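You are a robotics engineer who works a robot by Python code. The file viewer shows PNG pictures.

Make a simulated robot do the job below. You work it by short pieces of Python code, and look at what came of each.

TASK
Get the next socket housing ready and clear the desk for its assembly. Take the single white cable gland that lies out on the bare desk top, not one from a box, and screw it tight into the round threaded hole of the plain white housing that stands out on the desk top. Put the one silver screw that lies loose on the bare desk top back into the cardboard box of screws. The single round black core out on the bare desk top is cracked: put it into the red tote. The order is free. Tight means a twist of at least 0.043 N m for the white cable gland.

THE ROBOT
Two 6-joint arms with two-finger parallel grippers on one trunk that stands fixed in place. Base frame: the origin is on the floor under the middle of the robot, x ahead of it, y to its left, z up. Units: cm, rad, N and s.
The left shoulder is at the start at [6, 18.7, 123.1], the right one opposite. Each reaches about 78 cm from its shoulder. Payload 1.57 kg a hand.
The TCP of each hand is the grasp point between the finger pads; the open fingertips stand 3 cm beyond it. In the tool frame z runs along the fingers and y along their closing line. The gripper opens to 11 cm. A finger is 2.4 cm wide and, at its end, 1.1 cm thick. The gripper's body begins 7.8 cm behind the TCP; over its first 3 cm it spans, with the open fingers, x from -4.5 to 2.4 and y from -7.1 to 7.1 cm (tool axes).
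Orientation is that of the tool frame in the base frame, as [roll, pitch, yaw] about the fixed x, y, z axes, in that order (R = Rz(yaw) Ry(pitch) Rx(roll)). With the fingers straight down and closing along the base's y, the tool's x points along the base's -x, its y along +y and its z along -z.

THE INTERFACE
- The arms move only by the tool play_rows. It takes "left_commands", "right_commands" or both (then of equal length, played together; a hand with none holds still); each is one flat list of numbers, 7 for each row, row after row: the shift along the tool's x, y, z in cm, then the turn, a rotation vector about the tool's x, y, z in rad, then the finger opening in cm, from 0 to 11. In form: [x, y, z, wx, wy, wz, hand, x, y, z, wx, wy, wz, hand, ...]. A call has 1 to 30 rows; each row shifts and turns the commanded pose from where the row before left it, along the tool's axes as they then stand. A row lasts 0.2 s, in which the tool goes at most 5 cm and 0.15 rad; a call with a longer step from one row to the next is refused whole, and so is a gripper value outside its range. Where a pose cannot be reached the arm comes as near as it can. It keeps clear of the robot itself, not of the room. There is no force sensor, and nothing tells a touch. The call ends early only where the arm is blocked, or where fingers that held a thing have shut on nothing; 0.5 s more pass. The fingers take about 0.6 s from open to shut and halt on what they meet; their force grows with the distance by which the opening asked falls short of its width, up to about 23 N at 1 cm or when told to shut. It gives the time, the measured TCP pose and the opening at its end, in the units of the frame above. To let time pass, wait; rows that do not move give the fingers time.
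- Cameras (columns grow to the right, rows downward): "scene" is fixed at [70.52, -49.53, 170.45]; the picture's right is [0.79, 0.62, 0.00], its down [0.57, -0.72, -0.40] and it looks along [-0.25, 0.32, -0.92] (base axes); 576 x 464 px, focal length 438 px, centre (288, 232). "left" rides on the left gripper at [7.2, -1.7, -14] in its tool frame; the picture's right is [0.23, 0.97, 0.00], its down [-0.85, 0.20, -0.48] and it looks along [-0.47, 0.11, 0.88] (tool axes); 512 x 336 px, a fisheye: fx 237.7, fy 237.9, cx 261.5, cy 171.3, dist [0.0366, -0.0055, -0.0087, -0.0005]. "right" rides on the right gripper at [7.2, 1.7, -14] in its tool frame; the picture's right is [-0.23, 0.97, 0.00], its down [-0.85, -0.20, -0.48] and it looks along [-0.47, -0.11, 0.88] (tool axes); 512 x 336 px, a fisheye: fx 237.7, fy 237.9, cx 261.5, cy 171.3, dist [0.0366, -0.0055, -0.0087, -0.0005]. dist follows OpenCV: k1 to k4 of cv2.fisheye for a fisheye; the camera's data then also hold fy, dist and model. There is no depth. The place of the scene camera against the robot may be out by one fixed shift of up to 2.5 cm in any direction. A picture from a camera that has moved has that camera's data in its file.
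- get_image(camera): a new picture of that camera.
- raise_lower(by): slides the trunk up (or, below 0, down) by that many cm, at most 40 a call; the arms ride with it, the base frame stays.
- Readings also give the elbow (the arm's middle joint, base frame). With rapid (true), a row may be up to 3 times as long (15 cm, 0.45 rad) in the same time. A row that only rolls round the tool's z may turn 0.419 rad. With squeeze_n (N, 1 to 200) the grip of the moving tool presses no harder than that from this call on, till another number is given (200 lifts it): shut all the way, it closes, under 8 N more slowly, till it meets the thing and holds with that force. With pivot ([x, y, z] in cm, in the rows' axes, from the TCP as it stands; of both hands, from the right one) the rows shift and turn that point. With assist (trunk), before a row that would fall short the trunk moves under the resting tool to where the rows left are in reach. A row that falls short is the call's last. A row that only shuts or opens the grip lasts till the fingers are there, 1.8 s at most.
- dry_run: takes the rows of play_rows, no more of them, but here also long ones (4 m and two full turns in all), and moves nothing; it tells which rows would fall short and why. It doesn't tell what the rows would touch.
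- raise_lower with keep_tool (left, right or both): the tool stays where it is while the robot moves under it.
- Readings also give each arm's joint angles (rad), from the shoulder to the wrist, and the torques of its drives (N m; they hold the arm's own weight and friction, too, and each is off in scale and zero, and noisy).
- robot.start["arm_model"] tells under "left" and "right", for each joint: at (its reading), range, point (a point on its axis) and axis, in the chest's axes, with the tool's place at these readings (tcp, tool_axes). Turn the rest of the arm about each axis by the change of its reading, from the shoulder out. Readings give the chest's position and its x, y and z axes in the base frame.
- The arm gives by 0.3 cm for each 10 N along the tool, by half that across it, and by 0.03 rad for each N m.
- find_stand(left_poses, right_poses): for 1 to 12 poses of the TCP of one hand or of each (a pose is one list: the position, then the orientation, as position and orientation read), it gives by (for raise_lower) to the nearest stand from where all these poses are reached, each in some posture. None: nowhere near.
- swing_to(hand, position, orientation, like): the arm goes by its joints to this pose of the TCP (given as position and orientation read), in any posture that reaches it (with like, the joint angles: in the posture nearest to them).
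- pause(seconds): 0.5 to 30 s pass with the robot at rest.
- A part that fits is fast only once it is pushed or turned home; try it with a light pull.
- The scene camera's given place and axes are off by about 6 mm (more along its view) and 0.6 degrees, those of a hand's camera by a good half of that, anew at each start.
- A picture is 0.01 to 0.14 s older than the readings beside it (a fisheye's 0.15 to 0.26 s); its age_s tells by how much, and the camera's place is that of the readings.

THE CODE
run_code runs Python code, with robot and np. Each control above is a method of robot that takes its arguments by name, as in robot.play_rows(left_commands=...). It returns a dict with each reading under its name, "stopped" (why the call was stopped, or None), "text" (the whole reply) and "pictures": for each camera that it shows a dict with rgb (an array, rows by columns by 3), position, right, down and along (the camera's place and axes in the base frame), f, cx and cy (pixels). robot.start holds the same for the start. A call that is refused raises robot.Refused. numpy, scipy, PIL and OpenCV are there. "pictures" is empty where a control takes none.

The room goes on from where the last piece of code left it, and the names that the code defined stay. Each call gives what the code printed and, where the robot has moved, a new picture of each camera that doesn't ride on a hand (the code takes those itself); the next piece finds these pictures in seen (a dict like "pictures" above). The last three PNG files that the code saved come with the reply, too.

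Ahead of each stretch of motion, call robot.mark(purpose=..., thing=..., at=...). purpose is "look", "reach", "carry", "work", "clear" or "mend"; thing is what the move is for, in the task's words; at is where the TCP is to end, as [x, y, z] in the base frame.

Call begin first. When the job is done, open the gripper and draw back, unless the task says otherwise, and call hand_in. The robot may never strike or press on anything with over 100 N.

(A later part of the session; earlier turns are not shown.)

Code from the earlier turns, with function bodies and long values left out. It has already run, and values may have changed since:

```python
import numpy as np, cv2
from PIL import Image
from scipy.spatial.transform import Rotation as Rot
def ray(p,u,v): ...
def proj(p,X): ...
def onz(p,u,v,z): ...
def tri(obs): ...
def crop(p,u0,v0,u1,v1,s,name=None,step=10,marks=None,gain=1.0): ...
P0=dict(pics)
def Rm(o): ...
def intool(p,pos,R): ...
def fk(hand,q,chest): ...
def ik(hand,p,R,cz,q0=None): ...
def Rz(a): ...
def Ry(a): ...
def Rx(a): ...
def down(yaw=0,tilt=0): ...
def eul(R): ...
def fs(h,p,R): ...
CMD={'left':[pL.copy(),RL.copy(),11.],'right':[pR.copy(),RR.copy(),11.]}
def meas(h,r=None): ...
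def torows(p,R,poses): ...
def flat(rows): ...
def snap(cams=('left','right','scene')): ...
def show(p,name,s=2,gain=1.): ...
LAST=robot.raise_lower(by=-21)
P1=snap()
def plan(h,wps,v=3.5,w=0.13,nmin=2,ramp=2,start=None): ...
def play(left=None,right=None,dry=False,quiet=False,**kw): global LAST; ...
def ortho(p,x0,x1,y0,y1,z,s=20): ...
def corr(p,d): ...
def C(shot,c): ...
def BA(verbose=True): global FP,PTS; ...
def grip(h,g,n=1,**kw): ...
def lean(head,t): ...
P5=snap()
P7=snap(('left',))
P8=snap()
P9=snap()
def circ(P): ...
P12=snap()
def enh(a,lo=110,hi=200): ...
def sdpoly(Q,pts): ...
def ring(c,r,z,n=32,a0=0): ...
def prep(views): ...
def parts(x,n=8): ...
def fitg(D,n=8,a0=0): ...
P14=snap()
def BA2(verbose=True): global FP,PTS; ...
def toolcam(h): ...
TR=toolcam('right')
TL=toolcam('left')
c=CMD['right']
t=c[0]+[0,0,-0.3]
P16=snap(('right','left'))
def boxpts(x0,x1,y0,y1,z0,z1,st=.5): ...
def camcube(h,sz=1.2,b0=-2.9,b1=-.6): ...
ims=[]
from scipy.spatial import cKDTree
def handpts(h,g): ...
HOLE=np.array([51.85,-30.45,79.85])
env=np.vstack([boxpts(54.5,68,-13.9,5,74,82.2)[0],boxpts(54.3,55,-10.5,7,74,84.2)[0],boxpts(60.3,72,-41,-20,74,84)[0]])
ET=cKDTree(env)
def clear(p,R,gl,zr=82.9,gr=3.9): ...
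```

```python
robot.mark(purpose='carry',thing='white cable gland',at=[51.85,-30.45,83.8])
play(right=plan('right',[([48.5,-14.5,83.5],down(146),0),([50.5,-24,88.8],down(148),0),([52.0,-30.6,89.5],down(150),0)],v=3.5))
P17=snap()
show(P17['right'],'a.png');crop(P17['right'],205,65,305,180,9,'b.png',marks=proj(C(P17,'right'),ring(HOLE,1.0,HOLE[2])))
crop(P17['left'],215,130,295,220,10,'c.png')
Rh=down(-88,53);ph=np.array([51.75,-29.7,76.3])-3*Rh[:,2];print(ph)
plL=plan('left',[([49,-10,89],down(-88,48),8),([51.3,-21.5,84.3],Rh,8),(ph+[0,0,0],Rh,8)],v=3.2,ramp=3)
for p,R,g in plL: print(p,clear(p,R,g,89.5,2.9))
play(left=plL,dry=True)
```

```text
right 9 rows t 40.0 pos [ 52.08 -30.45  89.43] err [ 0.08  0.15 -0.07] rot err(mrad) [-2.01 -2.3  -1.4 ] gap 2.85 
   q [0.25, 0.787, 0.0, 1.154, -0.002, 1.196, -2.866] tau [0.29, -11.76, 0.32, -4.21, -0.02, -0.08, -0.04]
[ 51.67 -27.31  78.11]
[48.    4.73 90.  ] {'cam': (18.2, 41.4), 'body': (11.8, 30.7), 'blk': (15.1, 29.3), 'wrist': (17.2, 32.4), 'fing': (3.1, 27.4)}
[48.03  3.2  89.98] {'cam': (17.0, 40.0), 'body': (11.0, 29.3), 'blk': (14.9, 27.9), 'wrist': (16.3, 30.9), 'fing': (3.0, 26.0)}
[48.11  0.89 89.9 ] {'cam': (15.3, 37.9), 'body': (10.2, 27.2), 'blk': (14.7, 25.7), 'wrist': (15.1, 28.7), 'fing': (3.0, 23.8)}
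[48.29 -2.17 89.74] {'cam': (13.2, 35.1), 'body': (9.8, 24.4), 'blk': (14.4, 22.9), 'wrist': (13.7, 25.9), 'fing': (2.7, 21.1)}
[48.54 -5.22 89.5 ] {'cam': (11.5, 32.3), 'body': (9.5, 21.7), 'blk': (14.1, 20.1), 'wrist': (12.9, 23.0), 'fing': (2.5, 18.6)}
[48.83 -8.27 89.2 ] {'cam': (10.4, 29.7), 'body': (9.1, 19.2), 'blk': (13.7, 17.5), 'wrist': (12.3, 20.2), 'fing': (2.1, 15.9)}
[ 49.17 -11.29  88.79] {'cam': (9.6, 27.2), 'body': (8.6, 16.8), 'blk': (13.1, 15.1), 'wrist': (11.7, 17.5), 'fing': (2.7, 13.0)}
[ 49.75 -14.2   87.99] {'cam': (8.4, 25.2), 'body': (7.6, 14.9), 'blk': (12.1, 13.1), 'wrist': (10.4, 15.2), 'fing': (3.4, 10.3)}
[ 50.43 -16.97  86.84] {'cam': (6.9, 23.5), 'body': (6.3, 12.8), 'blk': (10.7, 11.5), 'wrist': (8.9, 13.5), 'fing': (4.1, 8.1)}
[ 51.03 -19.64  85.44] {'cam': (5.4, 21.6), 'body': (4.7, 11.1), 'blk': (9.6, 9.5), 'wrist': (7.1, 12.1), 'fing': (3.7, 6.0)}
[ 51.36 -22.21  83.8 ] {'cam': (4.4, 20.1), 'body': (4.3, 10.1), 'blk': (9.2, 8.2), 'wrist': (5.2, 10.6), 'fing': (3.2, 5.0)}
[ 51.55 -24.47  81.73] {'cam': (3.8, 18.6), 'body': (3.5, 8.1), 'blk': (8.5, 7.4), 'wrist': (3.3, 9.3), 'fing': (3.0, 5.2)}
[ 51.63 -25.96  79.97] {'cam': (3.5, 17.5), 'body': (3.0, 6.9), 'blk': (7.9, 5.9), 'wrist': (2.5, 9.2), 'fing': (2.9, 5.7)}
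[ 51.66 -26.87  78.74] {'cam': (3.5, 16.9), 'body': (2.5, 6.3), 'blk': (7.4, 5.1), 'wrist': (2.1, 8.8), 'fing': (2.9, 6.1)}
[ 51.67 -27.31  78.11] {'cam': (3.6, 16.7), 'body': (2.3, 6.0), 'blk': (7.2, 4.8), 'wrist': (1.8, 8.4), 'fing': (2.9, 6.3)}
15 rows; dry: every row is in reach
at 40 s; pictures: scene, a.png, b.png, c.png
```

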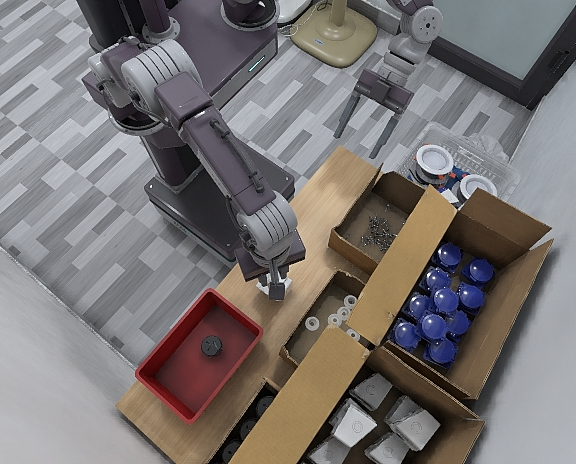

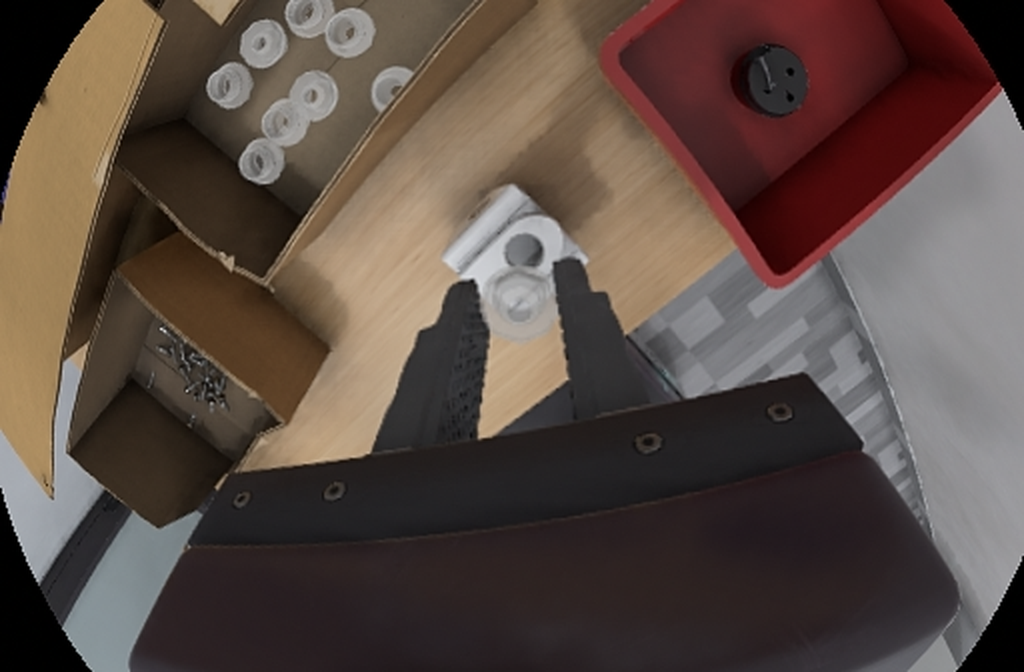

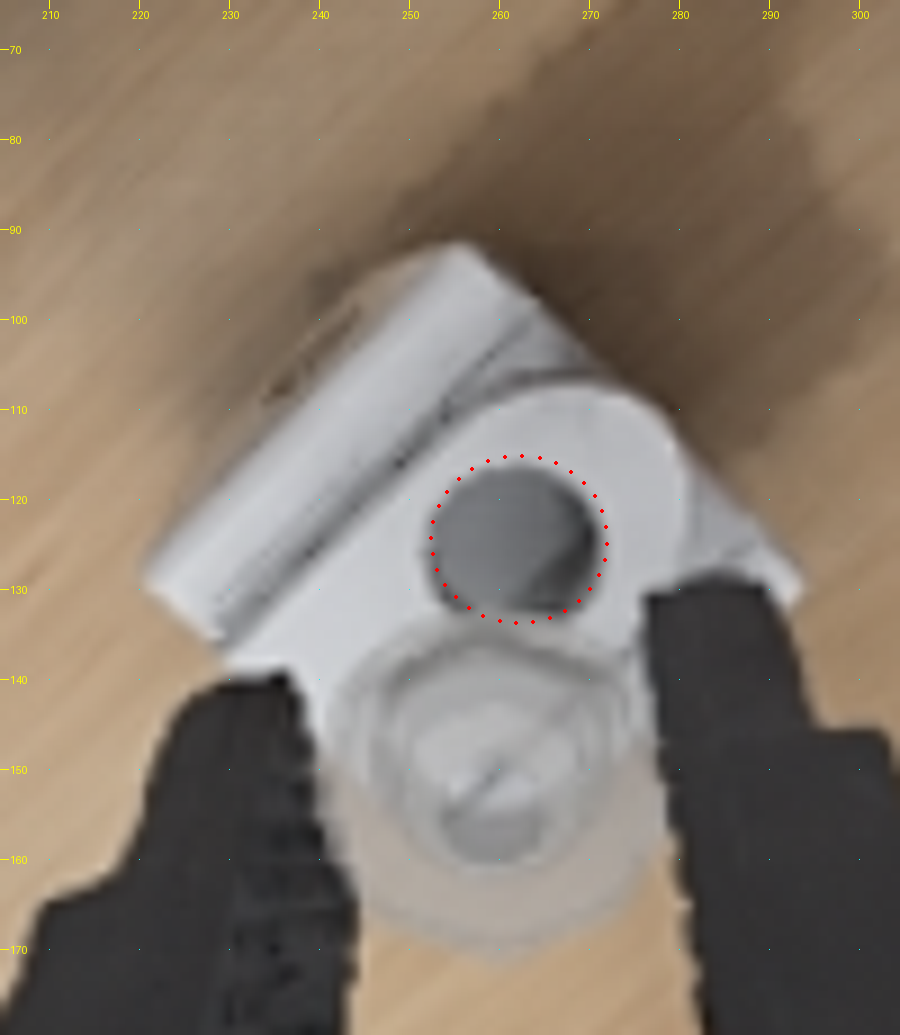

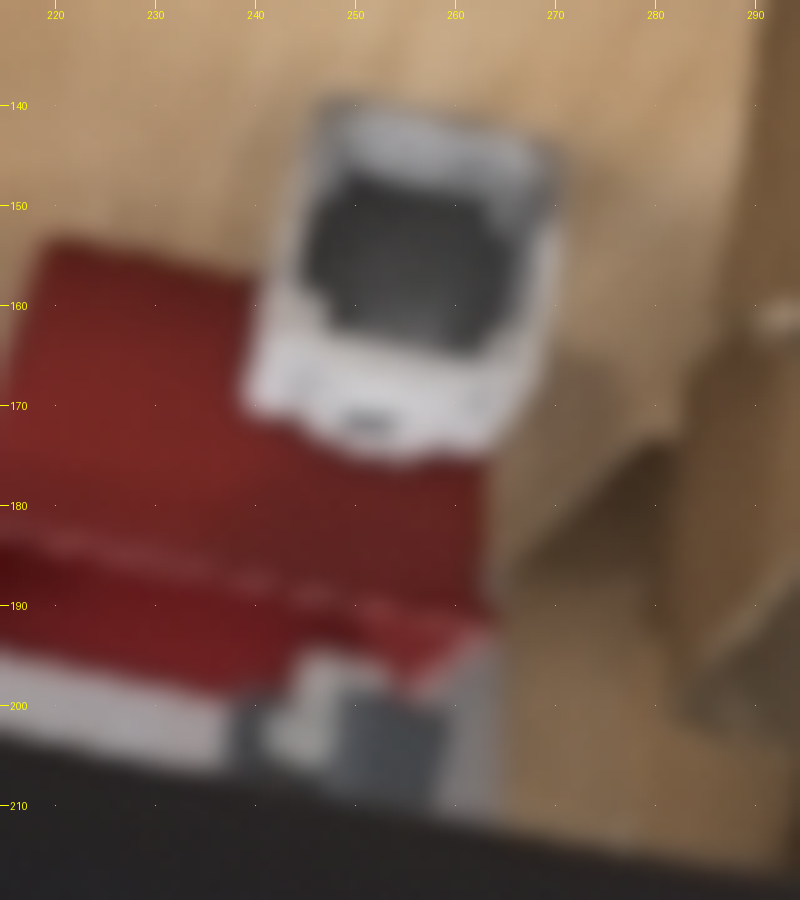

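```python
c17=C(P17,'right')
a,b,c_=[onz(c17,u,v,79.4) for u,v in ((220,129),(255.5,91),(294,129.5))]
print(a,b,c_,np.degrees(np.arctan2(*(b-a)[1::-1])),np.degrees(np.arctan2(*(b-c_)[1::-1])),onz(c17,261.4,125.2,79.85))
robot.mark(purpose='reach',thing='white housing',at=[float(x) for x in ph])
play(left=plL)
P18=snap()
show(P18['left'],'a.png');show(P18['right'],'b.png')
crop(P18['left'],180,100,340,230,6,'c.png')
```

```text
[ 54.47 -26.79  79.4 ] [ 54.78 -32.28  79.4 ] [ 49.07 -32.45  79.4 ] -86.79397329171908 1.7076079911471378 [ 51.86 -30.34  79.85]
left 15 rows t 43.5 pos [ 51.54 -27.25  78.32] err [-0.13  0.06  0.21] rot err(mrad) [ 2.08 -1.49 -1.63] gap 8.11 
   q [-0.536, 1.424, 0.0, 0.684, 1.154, 0.824, -1.751] tau [-0.01, -16.06, -0.09, -5.25, 0.75, 0.31, -0.03]
at 43 s; pictures: scene, a.png, b.png, c.png
```

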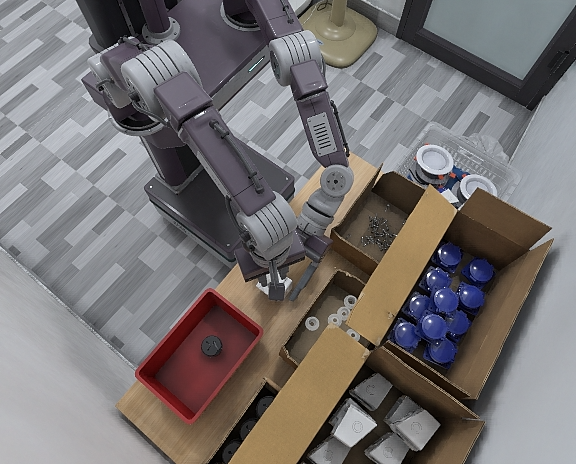

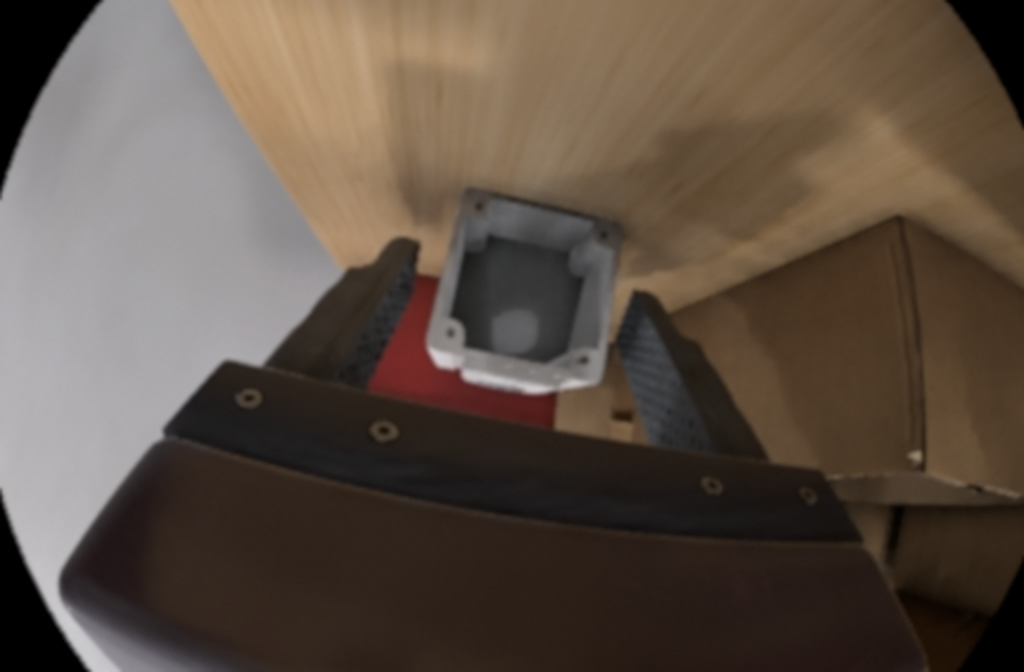

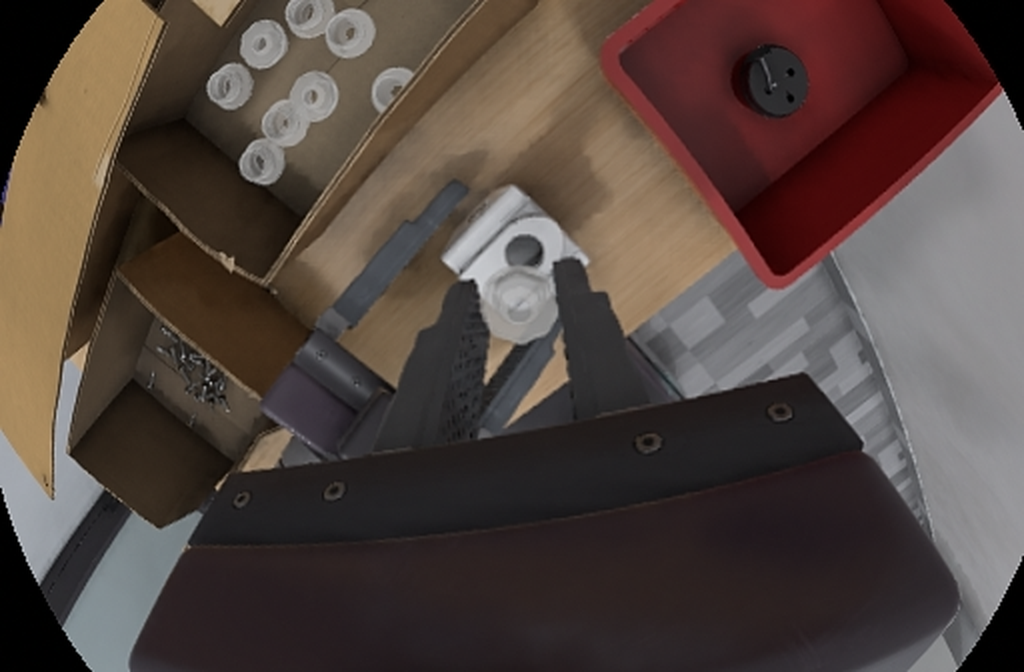

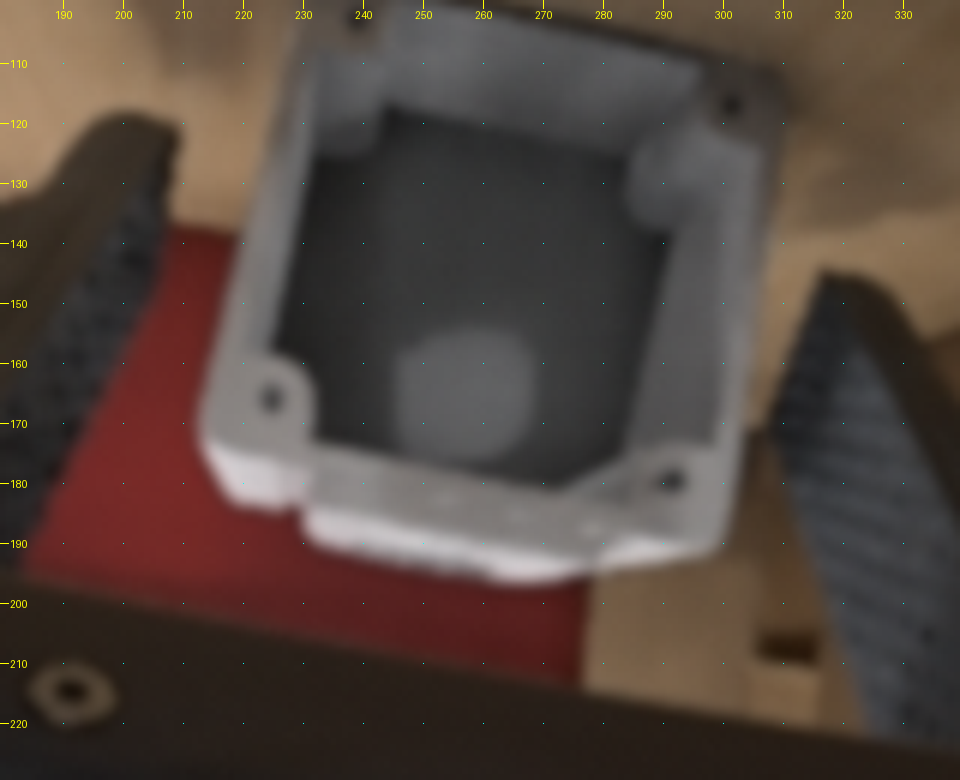

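```python
p,R,g=meas('left')
def ony(c,u,v,y):
    o,d=ray(c,u,v);n=np.array([-np.sin(.035),np.cos(.035),0]);return o+d*((np.array([51.7,y,0])-o)@n)/(d@n)
def world(T,p,R):
    q=dict(T);q['position']=p+R@T['position']
    for k in ('right','down','along'): q[k]=R@T[k]
    return q
cl=world(TL,p,R)
Q=np.array([ony(cl,u,v,-27.0) for u,v in ((239.3,102.7),(301.4,117),(291.5,179.6),(224.7,166))]);print(Q)
off=R.T@(Q.mean(0)-p);print(off,[ony(cl,u,v,-27) for u,v in ((212.3,171),(301,187),(234,93),(312,111))])
assert abs(off[1])<.6
c=CMD['left'];t=c[0]+c[1]@[0,off[1],0]+[0,0,-.1]
play(left=[(t,c[1],6.8),(t,c[1],6.4),(t,c[1],0)],squeeze_n=20)
P19=snap(('left','right'))
crop(P19['left'],180,80,340,230,6,'c.png',gain=1.2);crop(P19['right'],205,65,305,180,9,'b.png',marks=proj(C(P19,'right'),ring(HOLE,1.0,HOLE[2])))
```

```text
[[ 49.35 -27.08  74.57]
 [ 53.66 -26.93  74.56]
 [ 53.65 -26.93  78.93]
 [ 49.32 -27.08  78.93]]
[ 1.4  -0.04  0.75] [array([ 48.63, -27.11,  79.39]), array([ 54.35, -26.91,  79.28]), array([ 48.85, -27.1 ,  73.95]), array([ 54.36, -26.91,  73.91])]
left 3 rows t 45.5 pos [ 51.55 -27.24  78.05] err [-0.08  0.07  0.04] rot err(mrad) [ 3.99  1.1  -3.97] gap 5.73 
   q [-0.536, 1.428, 0.0, 0.679, 1.152, 0.824, -1.747] tau [0.46, -16.13, -0.29, -4.74, 0.73, 0.27, -0.03]
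at 45 s; pictures: scene, c.png, b.png
```

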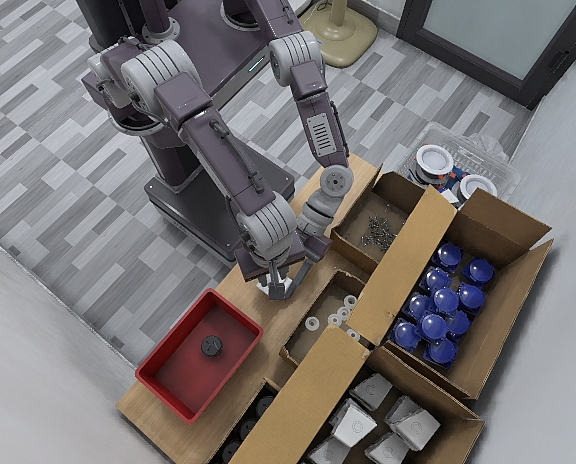

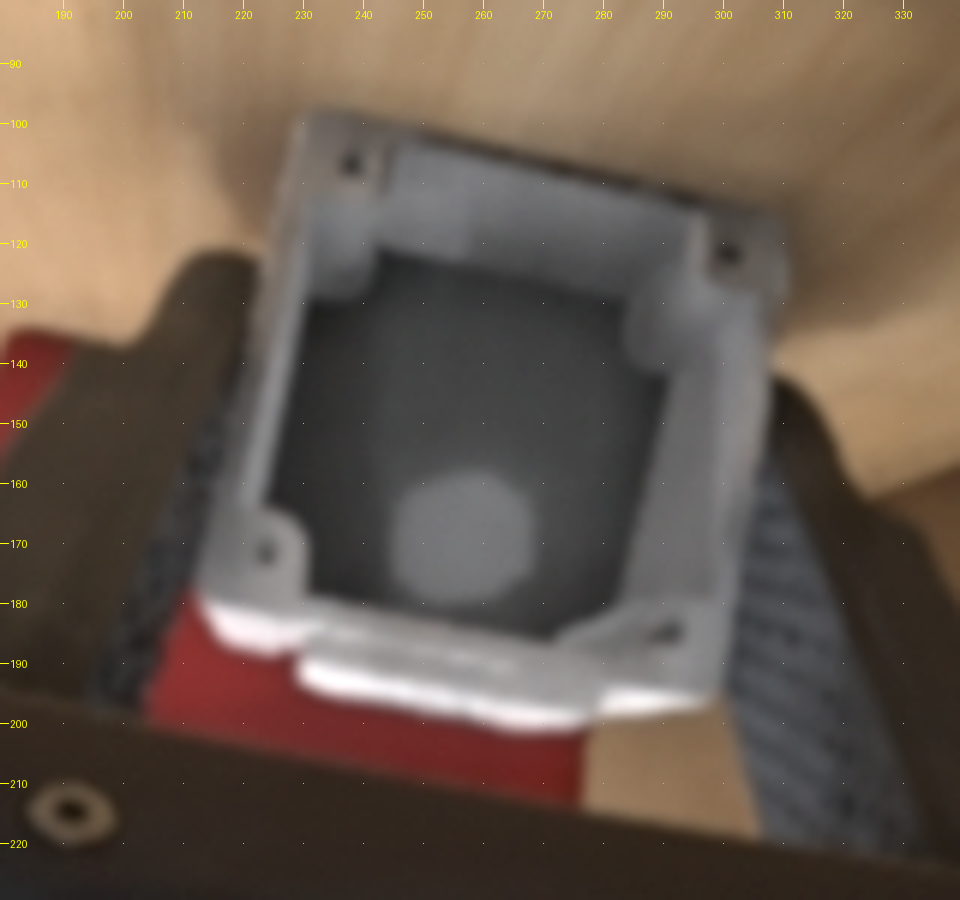

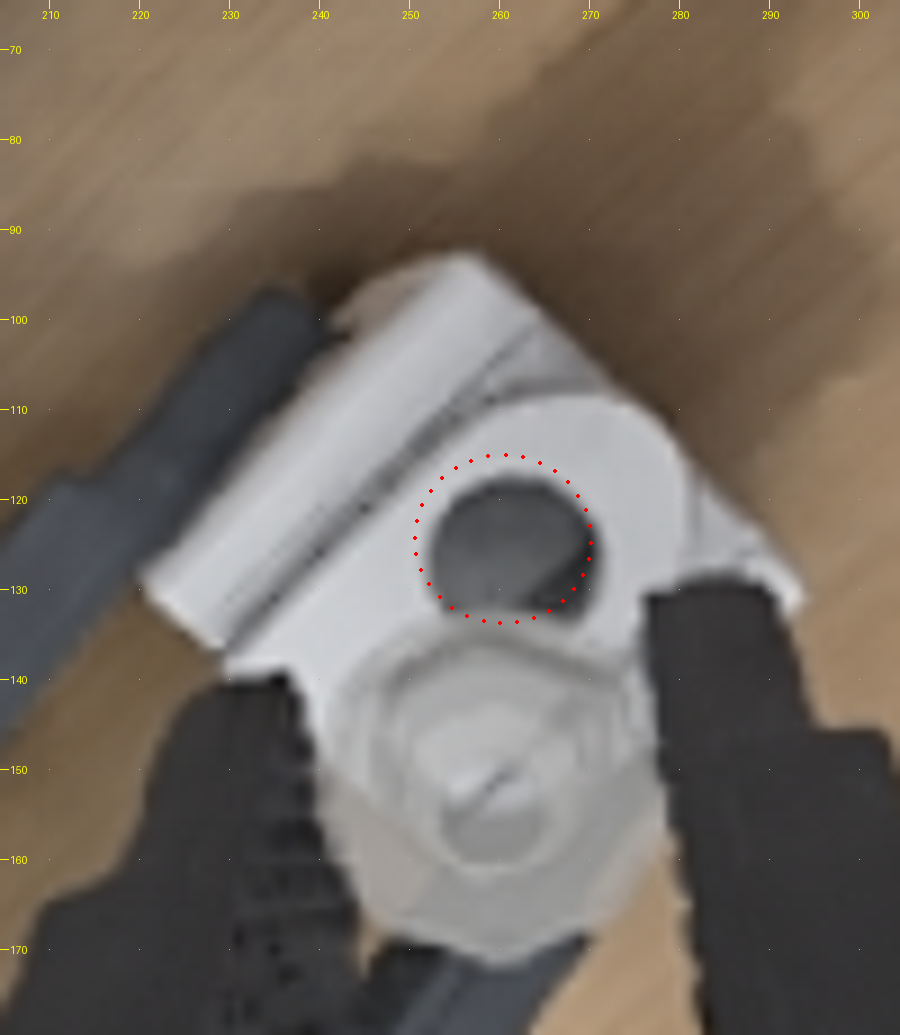

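```python
gt=onz(TR,259.2,156.3,1.9);ht=onz(TR,261.7,126.5,89.5-79.85);print(gt,ht)
d=ht-gt
t=CMD['right'][0]+CMD['right'][1]@[d[0],d[1],0];t[2]=84.25;print(t)
robot.mark(purpose='carry',thing='white cable gland',at=[float(t[0]),float(t[1]),83.7])
play(right=plan('right',[(t,None,0)],v=1.8))
P20=snap(('left','right'))
crop(P20['left'],205,160,305,225,11,'c.png',gain=1.2);crop(P20['right'],205,85,305,190,9,'b.png')
```

```text
[-0.17  0.01  1.9 ] [-0.45  0.13  9.65]
[ 51.69 -30.56  84.25]
right 5 rows t 46.8 pos [ 51.65 -30.48  84.35] err [-0.04  0.08  0.1 ] rot err(mrad) [-2.01 -2.3  -1.4 ] gap 2.85 
   q [0.25, 0.836, 0.0, 1.269, -0.002, 1.031, -2.864] tau [0.63, -12.01, 0.34, -3.91, -0.06, -0.01, -0.06]
at 47 s; pictures: scene, c.png, b.png
```

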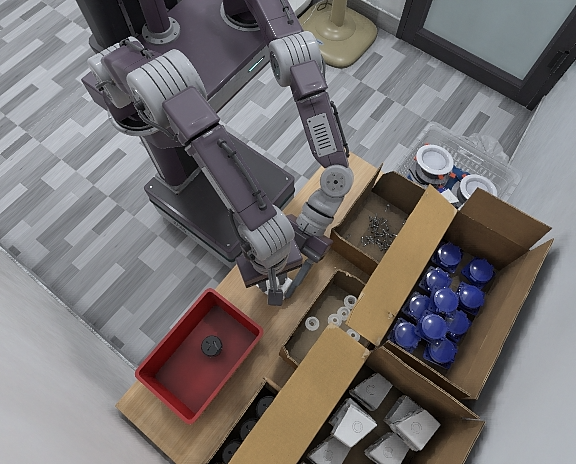

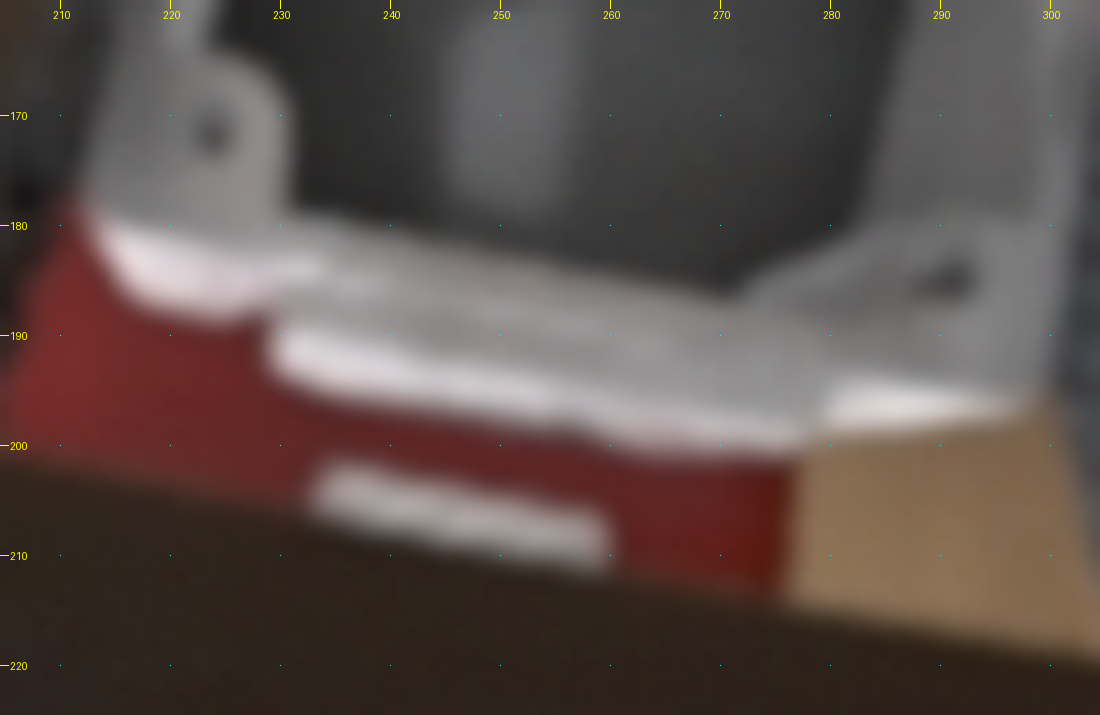

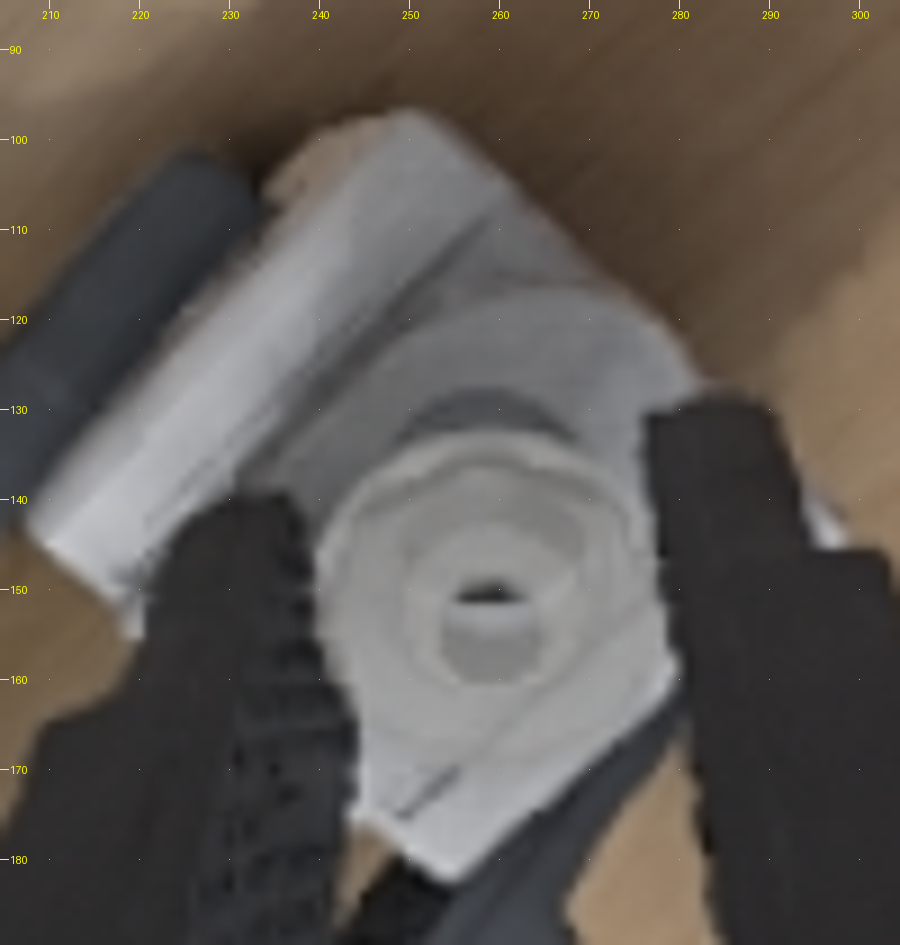

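```python
p,R,g=meas('left');cl=world(TL,p,R)
Q=np.array([ony(cl,u,v,-27.0) for u,v in ((238,106.7),(301,121.7),(290.8,184.9),(223.8,171.7))]);cq=Q.mean(0);print(Q,cq)
hx=cq[0]+3.4*.035
print('hole x',hx,'boss',ony(cl,229,189.5,-27),ony(cl,279.5,196.3,-27))
print('gland',ony(cl,232.9,203.5,-30.4),ony(cl,260.1,209,-30.4),ony(cl,246.7,204.3,-30.4))
print('R: hole',onz(TR,258.3,127.6,4.5),onz(TR,259.3,151,4.5))
print('R: gland flange near',onz(TR,258,132.3,2.7),'far vertex',onz(TR,260,172,1.9),'top hole',onz(TR,259.2,148.7,1.9),onz(TR,259.2,160.7,1.9))
```

```text
[[ 49.37 -27.08  74.6 ]
 [ 53.73 -26.93  74.62]
 [ 53.71 -26.93  79.  ]
 [ 49.39 -27.08  79.02]] [ 51.55 -27.01  76.81]
hole x 51.66943227415827 boss [ 49.92 -27.06  80.04] [ 53.11 -26.95  79.85]
gland [ 50.53 -30.44  80.83] [ 52.65 -30.37  80.85] [ 51.57 -30.4   80.69]
R: hole [1.15 0.22 4.5 ] [-0.87 -0.17  4.5 ]
R: gland flange near [1.38 0.27 2.7 ] far vertex [-1.45 -0.23  1.9 ] top hole [0.42 0.15 1.9 ] [-0.51 -0.07  1.9 ]
at 47 s; pictures: none, as the robot has not moved
```

```python
c=CMD['right'];t=c[0]+[.12,-.07,0]
def look(s,name='b.png',prev=None):
    rows=[]
    for q in ([prev] if prev else [])+[s]:
        a=np.array(crop(q['left'],205,155,305,225,7,gain=1.3));b=np.array(crop(q['right'],205,90,305,188,5,gain=1.1));rows.append(np.hstack([a,b]))
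    Image.fromarray(np.vstack(rows)).save(name)
play(right=[(t+[0,0,-.25],c[1],0),(t+[0,0,-.5],c[1],0),(t+[0,0,-.7],c[1],0),(t+[0,0,-.87],c[1],0)])
P21=snap(('left','right'));look(P21,prev=P20)
print(LAST['left_joint torques'],LAST['left_position'])
```

```text
right 4 rows t 48.0 pos [ 51.58 -30.46  83.48] err [-0.23  0.17  0.1 ] rot err(mrad) [-2.01 -2.3  -1.4 ] gap 2.85 
   q [0.251, 0.852, 0.0, 1.274, -0.002, 1.011, -2.866] tau [0.84, -12.83, 0.38, -3.46, 0.03, -0.16, -0.08]
[-0.81, -16.02, -0.5, -5.33, 0.72, 0.26, -0.03] [51.59, -27.23, 78.05]
at 48 s; pictures: scene, b.png
```

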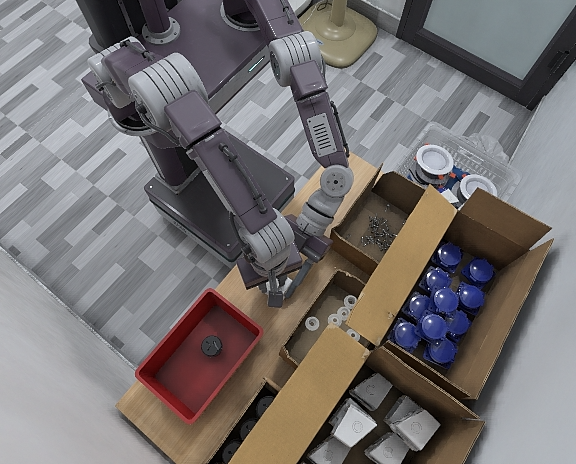

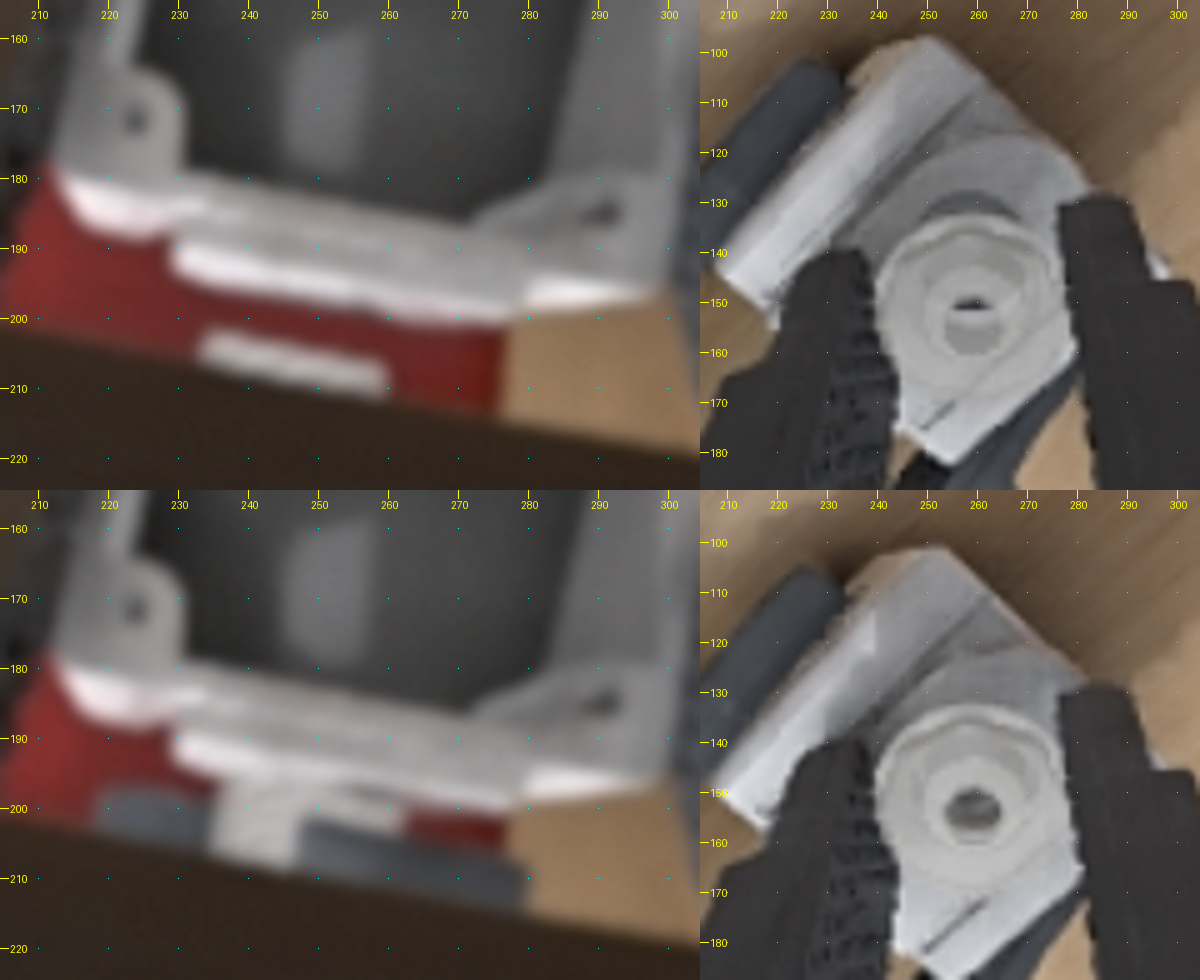

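```python
print([ony(cl,u,v,y) for u,v,y in ((248,201,-28.6),(280,208,-29),(226,197.3,-31.5),(235,199,-30.4),(262.3,202,-30.4))])
c=CMD['right'];t=c[0]
robot.mark(purpose='work',thing='white cable gland',at=[float(t[0]),float(t[1]),83.2])
play(right=[(t+[0,0,-.1],c[1],0),(t+[0,0,-.2],c[1],0)])
P22=snap(('left','right'));look(P22,prev=P21)
print(LAST['left_joint torques'],LAST['left_position'])
```

```text
[array([ 51.4 , -28.61,  80.47]), array([ 53.8 , -28.93,  80.53]), array([ 49.96, -31.56,  80.44]), array([ 50.62, -30.44,  80.46]), array([ 52.71, -30.36,  80.29])]
right 2 rows t 48.8 pos [ 51.74 -30.5   83.27] err [-0.07  0.13  0.09] rot err(mrad) [-2.01 -2.3  -1.4 ] gap 2.85 
   q [0.25, 0.862, 0.0, 1.265, -0.002, 1.011, -2.864] tau [0.17, -12.25, 0.44, -4.18, -0.07, -0.28, -0.03]
[-0.4, -15.82, -0.17, -4.33, 0.79, 0.27, -0.13] [51.6, -27.24, 78.05]
at 49 s; pictures: scene, b.png
```

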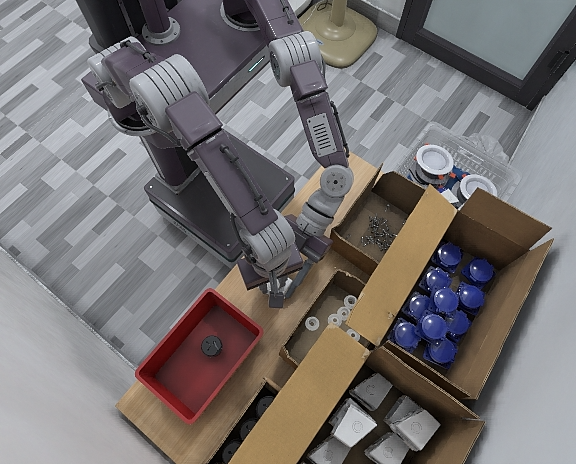

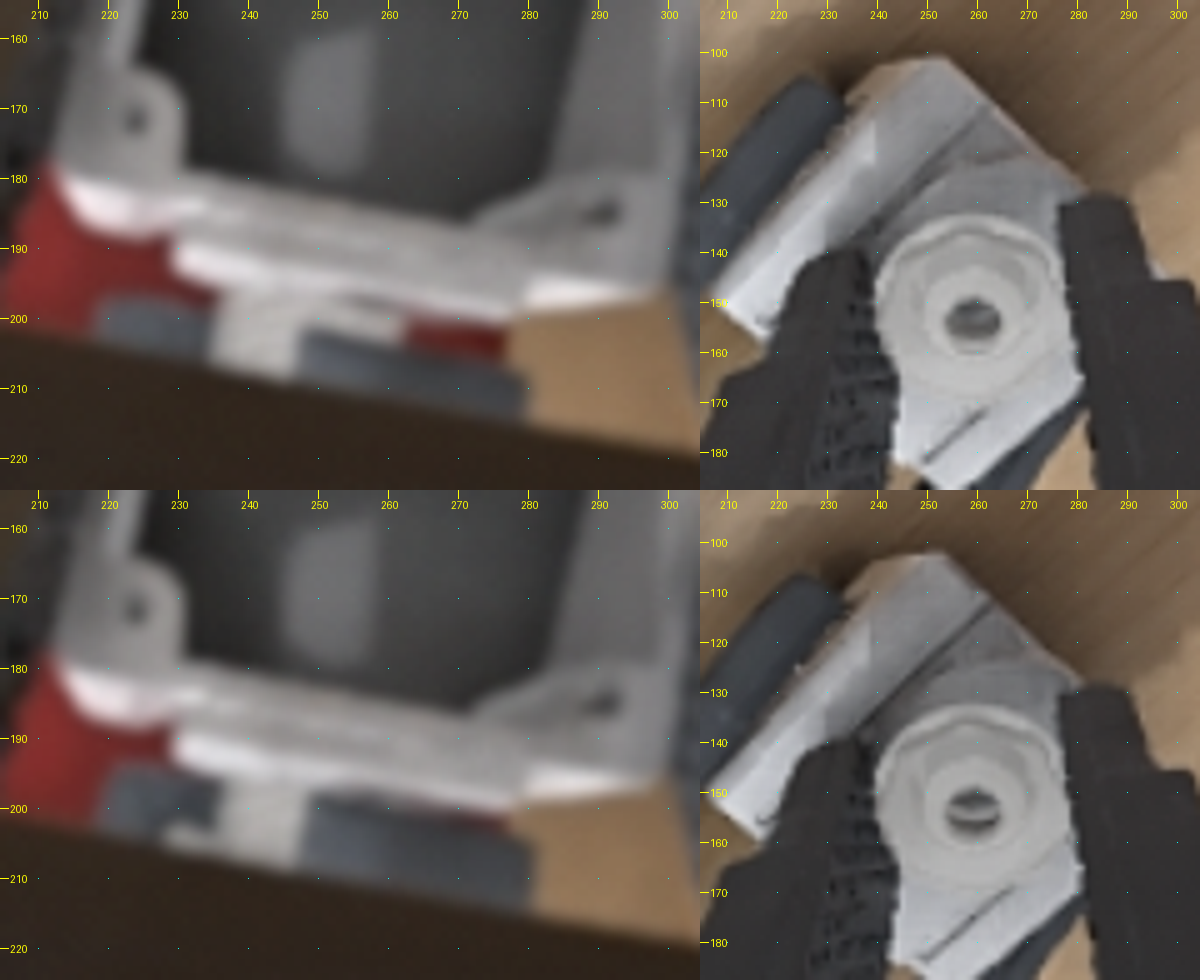

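```python
grip('right',3.7)
P23=snap(('left','right'));look(P23,prev=P22)
```

```text
right 1 rows t 49.6 pos [ 51.79 -30.51  83.25] err [-0.02  0.12  0.07] rot err(mrad) [-1.01 -0.57 -1.4 ] gap 3.78 
   q [0.25, 0.864, 0.0, 1.262, 0.0, 1.014, -2.866] tau [0.55, -12.86, 0.42, -3.43, -0.03, -0.13, -0.05]
at 50 s; pictures: scene, b.png
```

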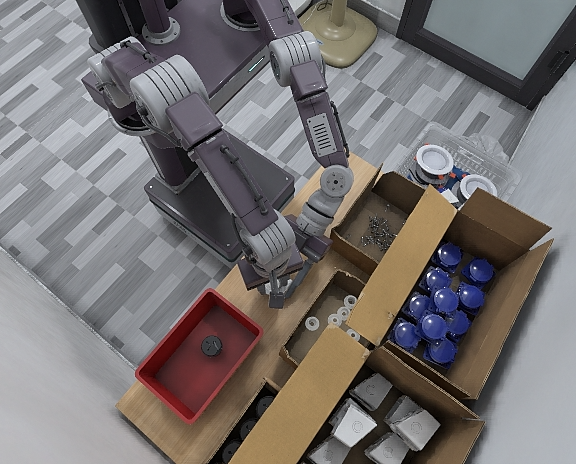

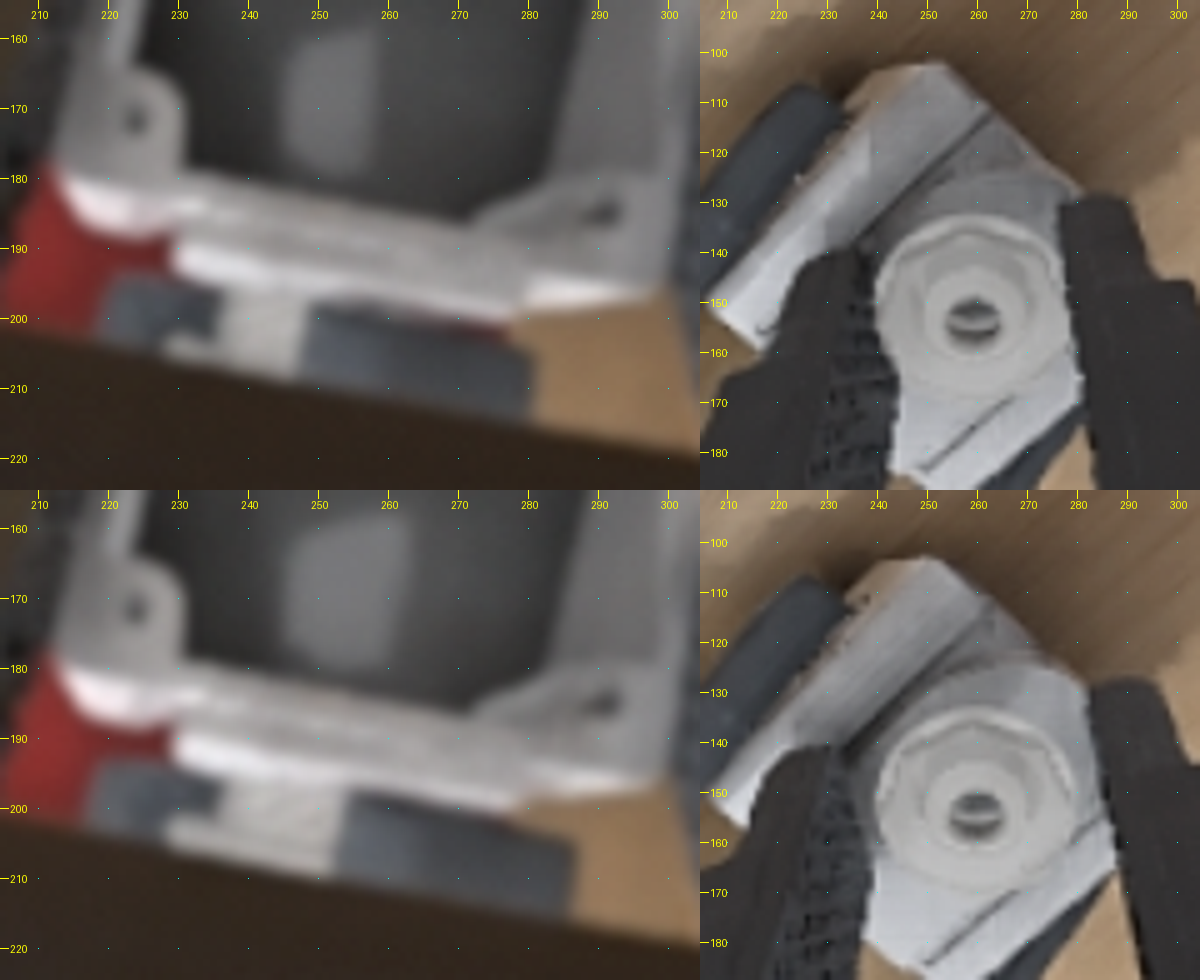

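```python
H=np.array([51.67,-30.4])
def gl_over(zf): return np.vstack([ring(H,1.48,zf)[:17],ring(H,1.0,79.95)[:17]])
p,R,g=meas('right')
pts=np.array([np.r_[H,0]+[0,0,80.25]+R@[x,s*(g/2+d),0] for s in (-1,1) for d in (0,1.1) for x in (-1.15,1.15)])
crop(P23['left'],210,180,300,220,16,'a.png',gain=1.4,marks=proj(cl,np.vstack([gl_over(80.65),pts,[[49.95,-27.06,79.95],[53.15,-26.95,79.95]]])),step=5)
crop(P23['right'],230,120,290,180,16,'b.png',gain=1.2,marks=proj(TR,np.vstack([ring([0,0],1.48,2.55),ring([0,0],1.42,1.8,8,np.radians(9))])),step=5)
```

```text
at 50 s; pictures: a.png, b.png
```

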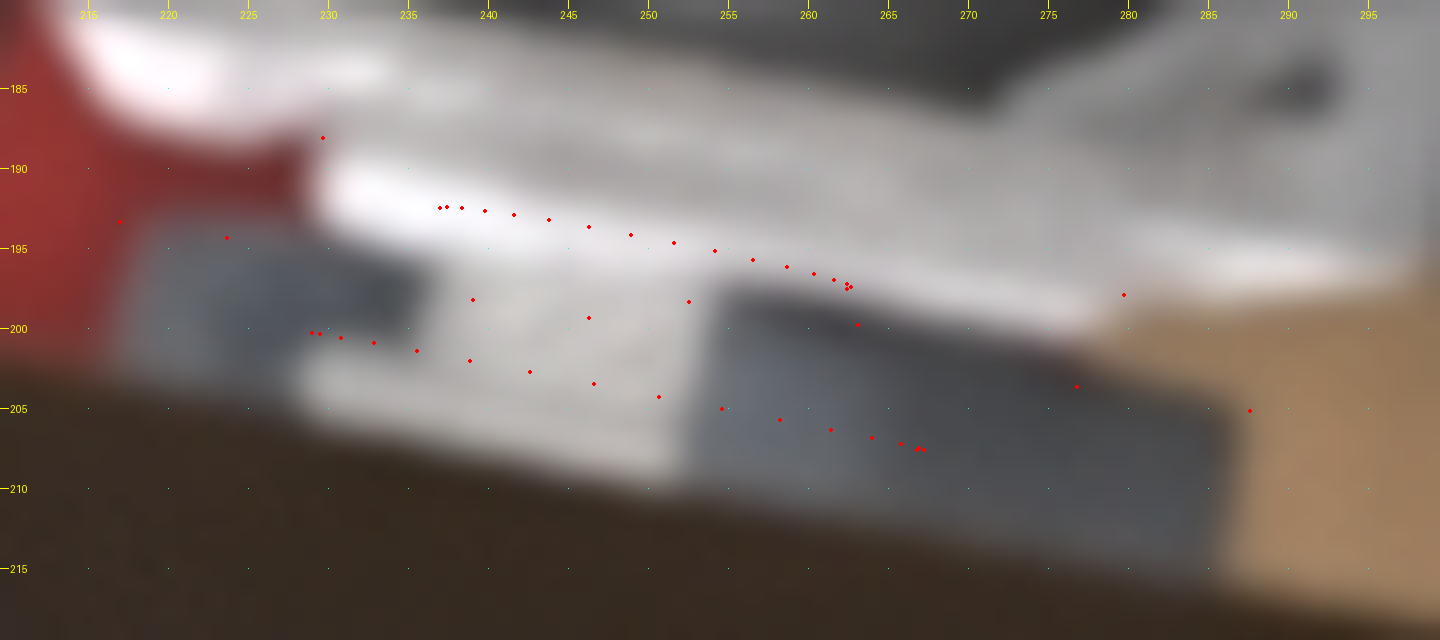

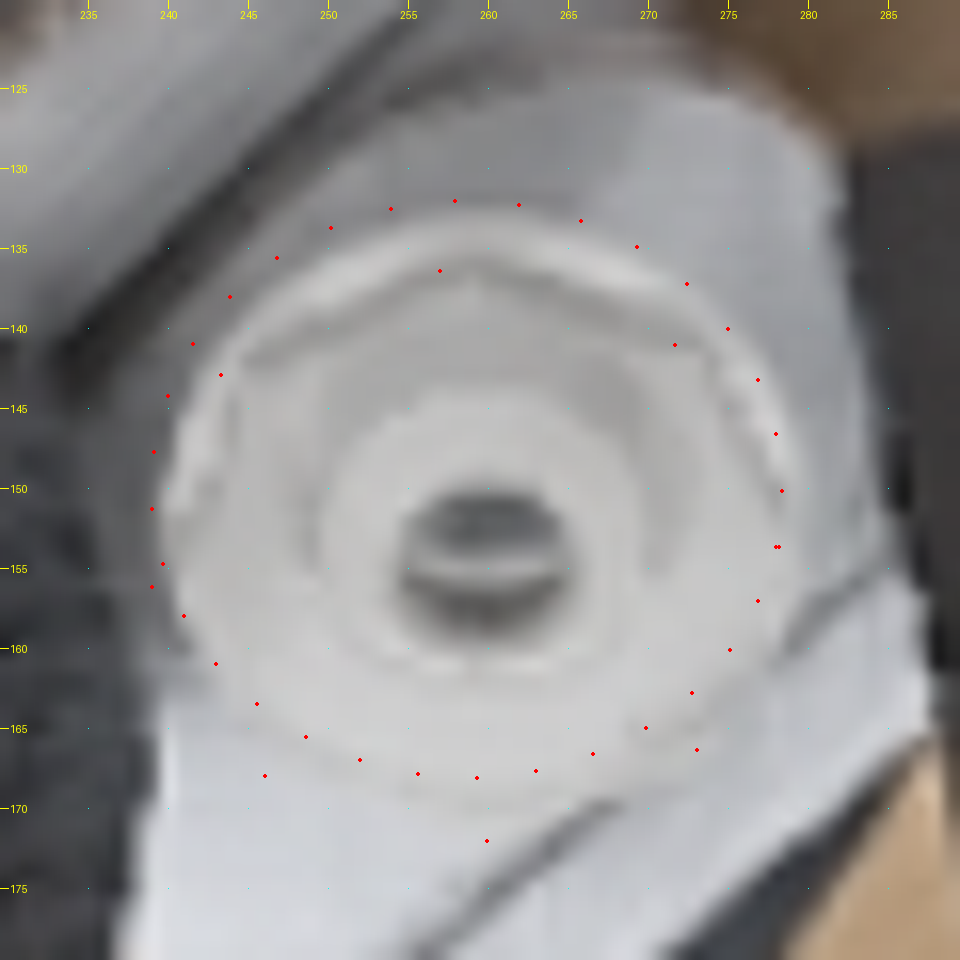

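```python
def roll(total,dz,g,step=.33,ramp=1,start=None,dxy=(0,0)):
    p,R,_=start or CMD['right']; n=1
    while True:
        wt=np.array([min(1,(i+1)/(ramp+1),(n-i)/(ramp+1)) for i in range(n)])
        if wt.sum()*step>=abs(total): break
        n+=1
    f=np.cumsum(wt)/wt.sum()
    return [(p+np.array([dxy[0],dxy[1],dz])*a,R@Rot.from_rotvec([0,0,total*a]).as_matrix(),g) for a in f]
c=CMD['right'];t=c[0]+c[1]@[-.06,.05,0]+[0,0,.25]
robot.mark(purpose='work',thing='white cable gland',at=[float(t[0]),float(t[1]),83.2])
play(right=[(t,c[1],3.7),(t,c[1],0)],squeeze_n=8)
P24=snap(('left','right'))
try:
    play(right=roll(np.pi,-.14,0))
except robot.Refused as e:
    print('refused',e)
    play(right=roll(np.pi,-.14,0,step=.148))
P25=snap(('left','right'));look(P25,prev=P24)
print(LAST['left_joint torques'],LAST['left_position'])
```

```text
right 2 rows t 51.0 pos [ 51.62 -30.48  83.52] err [-0.12  0.17  0.09] rot err(mrad) [ 2.02  2.3  -2.4 ] gap 2.86 
   q [0.251, 0.86, 0.0, 1.257, 0.002, 1.026, -2.869] tau [0.75, -12.86, 0.39, -3.24, -0.02, -0.1, -0.09]
right 11 rows t 53.6 pos [ 51.67 -30.43  83.49] err [-0.07  0.22  0.2 ] rot err(mrad) [-3.75 -1.3  -1.  ] gap 2.86 
   q [0.248, 0.853, 0.0, 1.272, -0.007, 1.011, 0.283] tau [0.32, -11.74, 0.43, -2.52, -0.05, 0.79, -0.05]
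[1.3, -16.3, -0.26, -5.56, 0.92, -0.52, 0.03] [51.52, -27.22, 78.05]
at 54 s; pictures: scene, b.png
```

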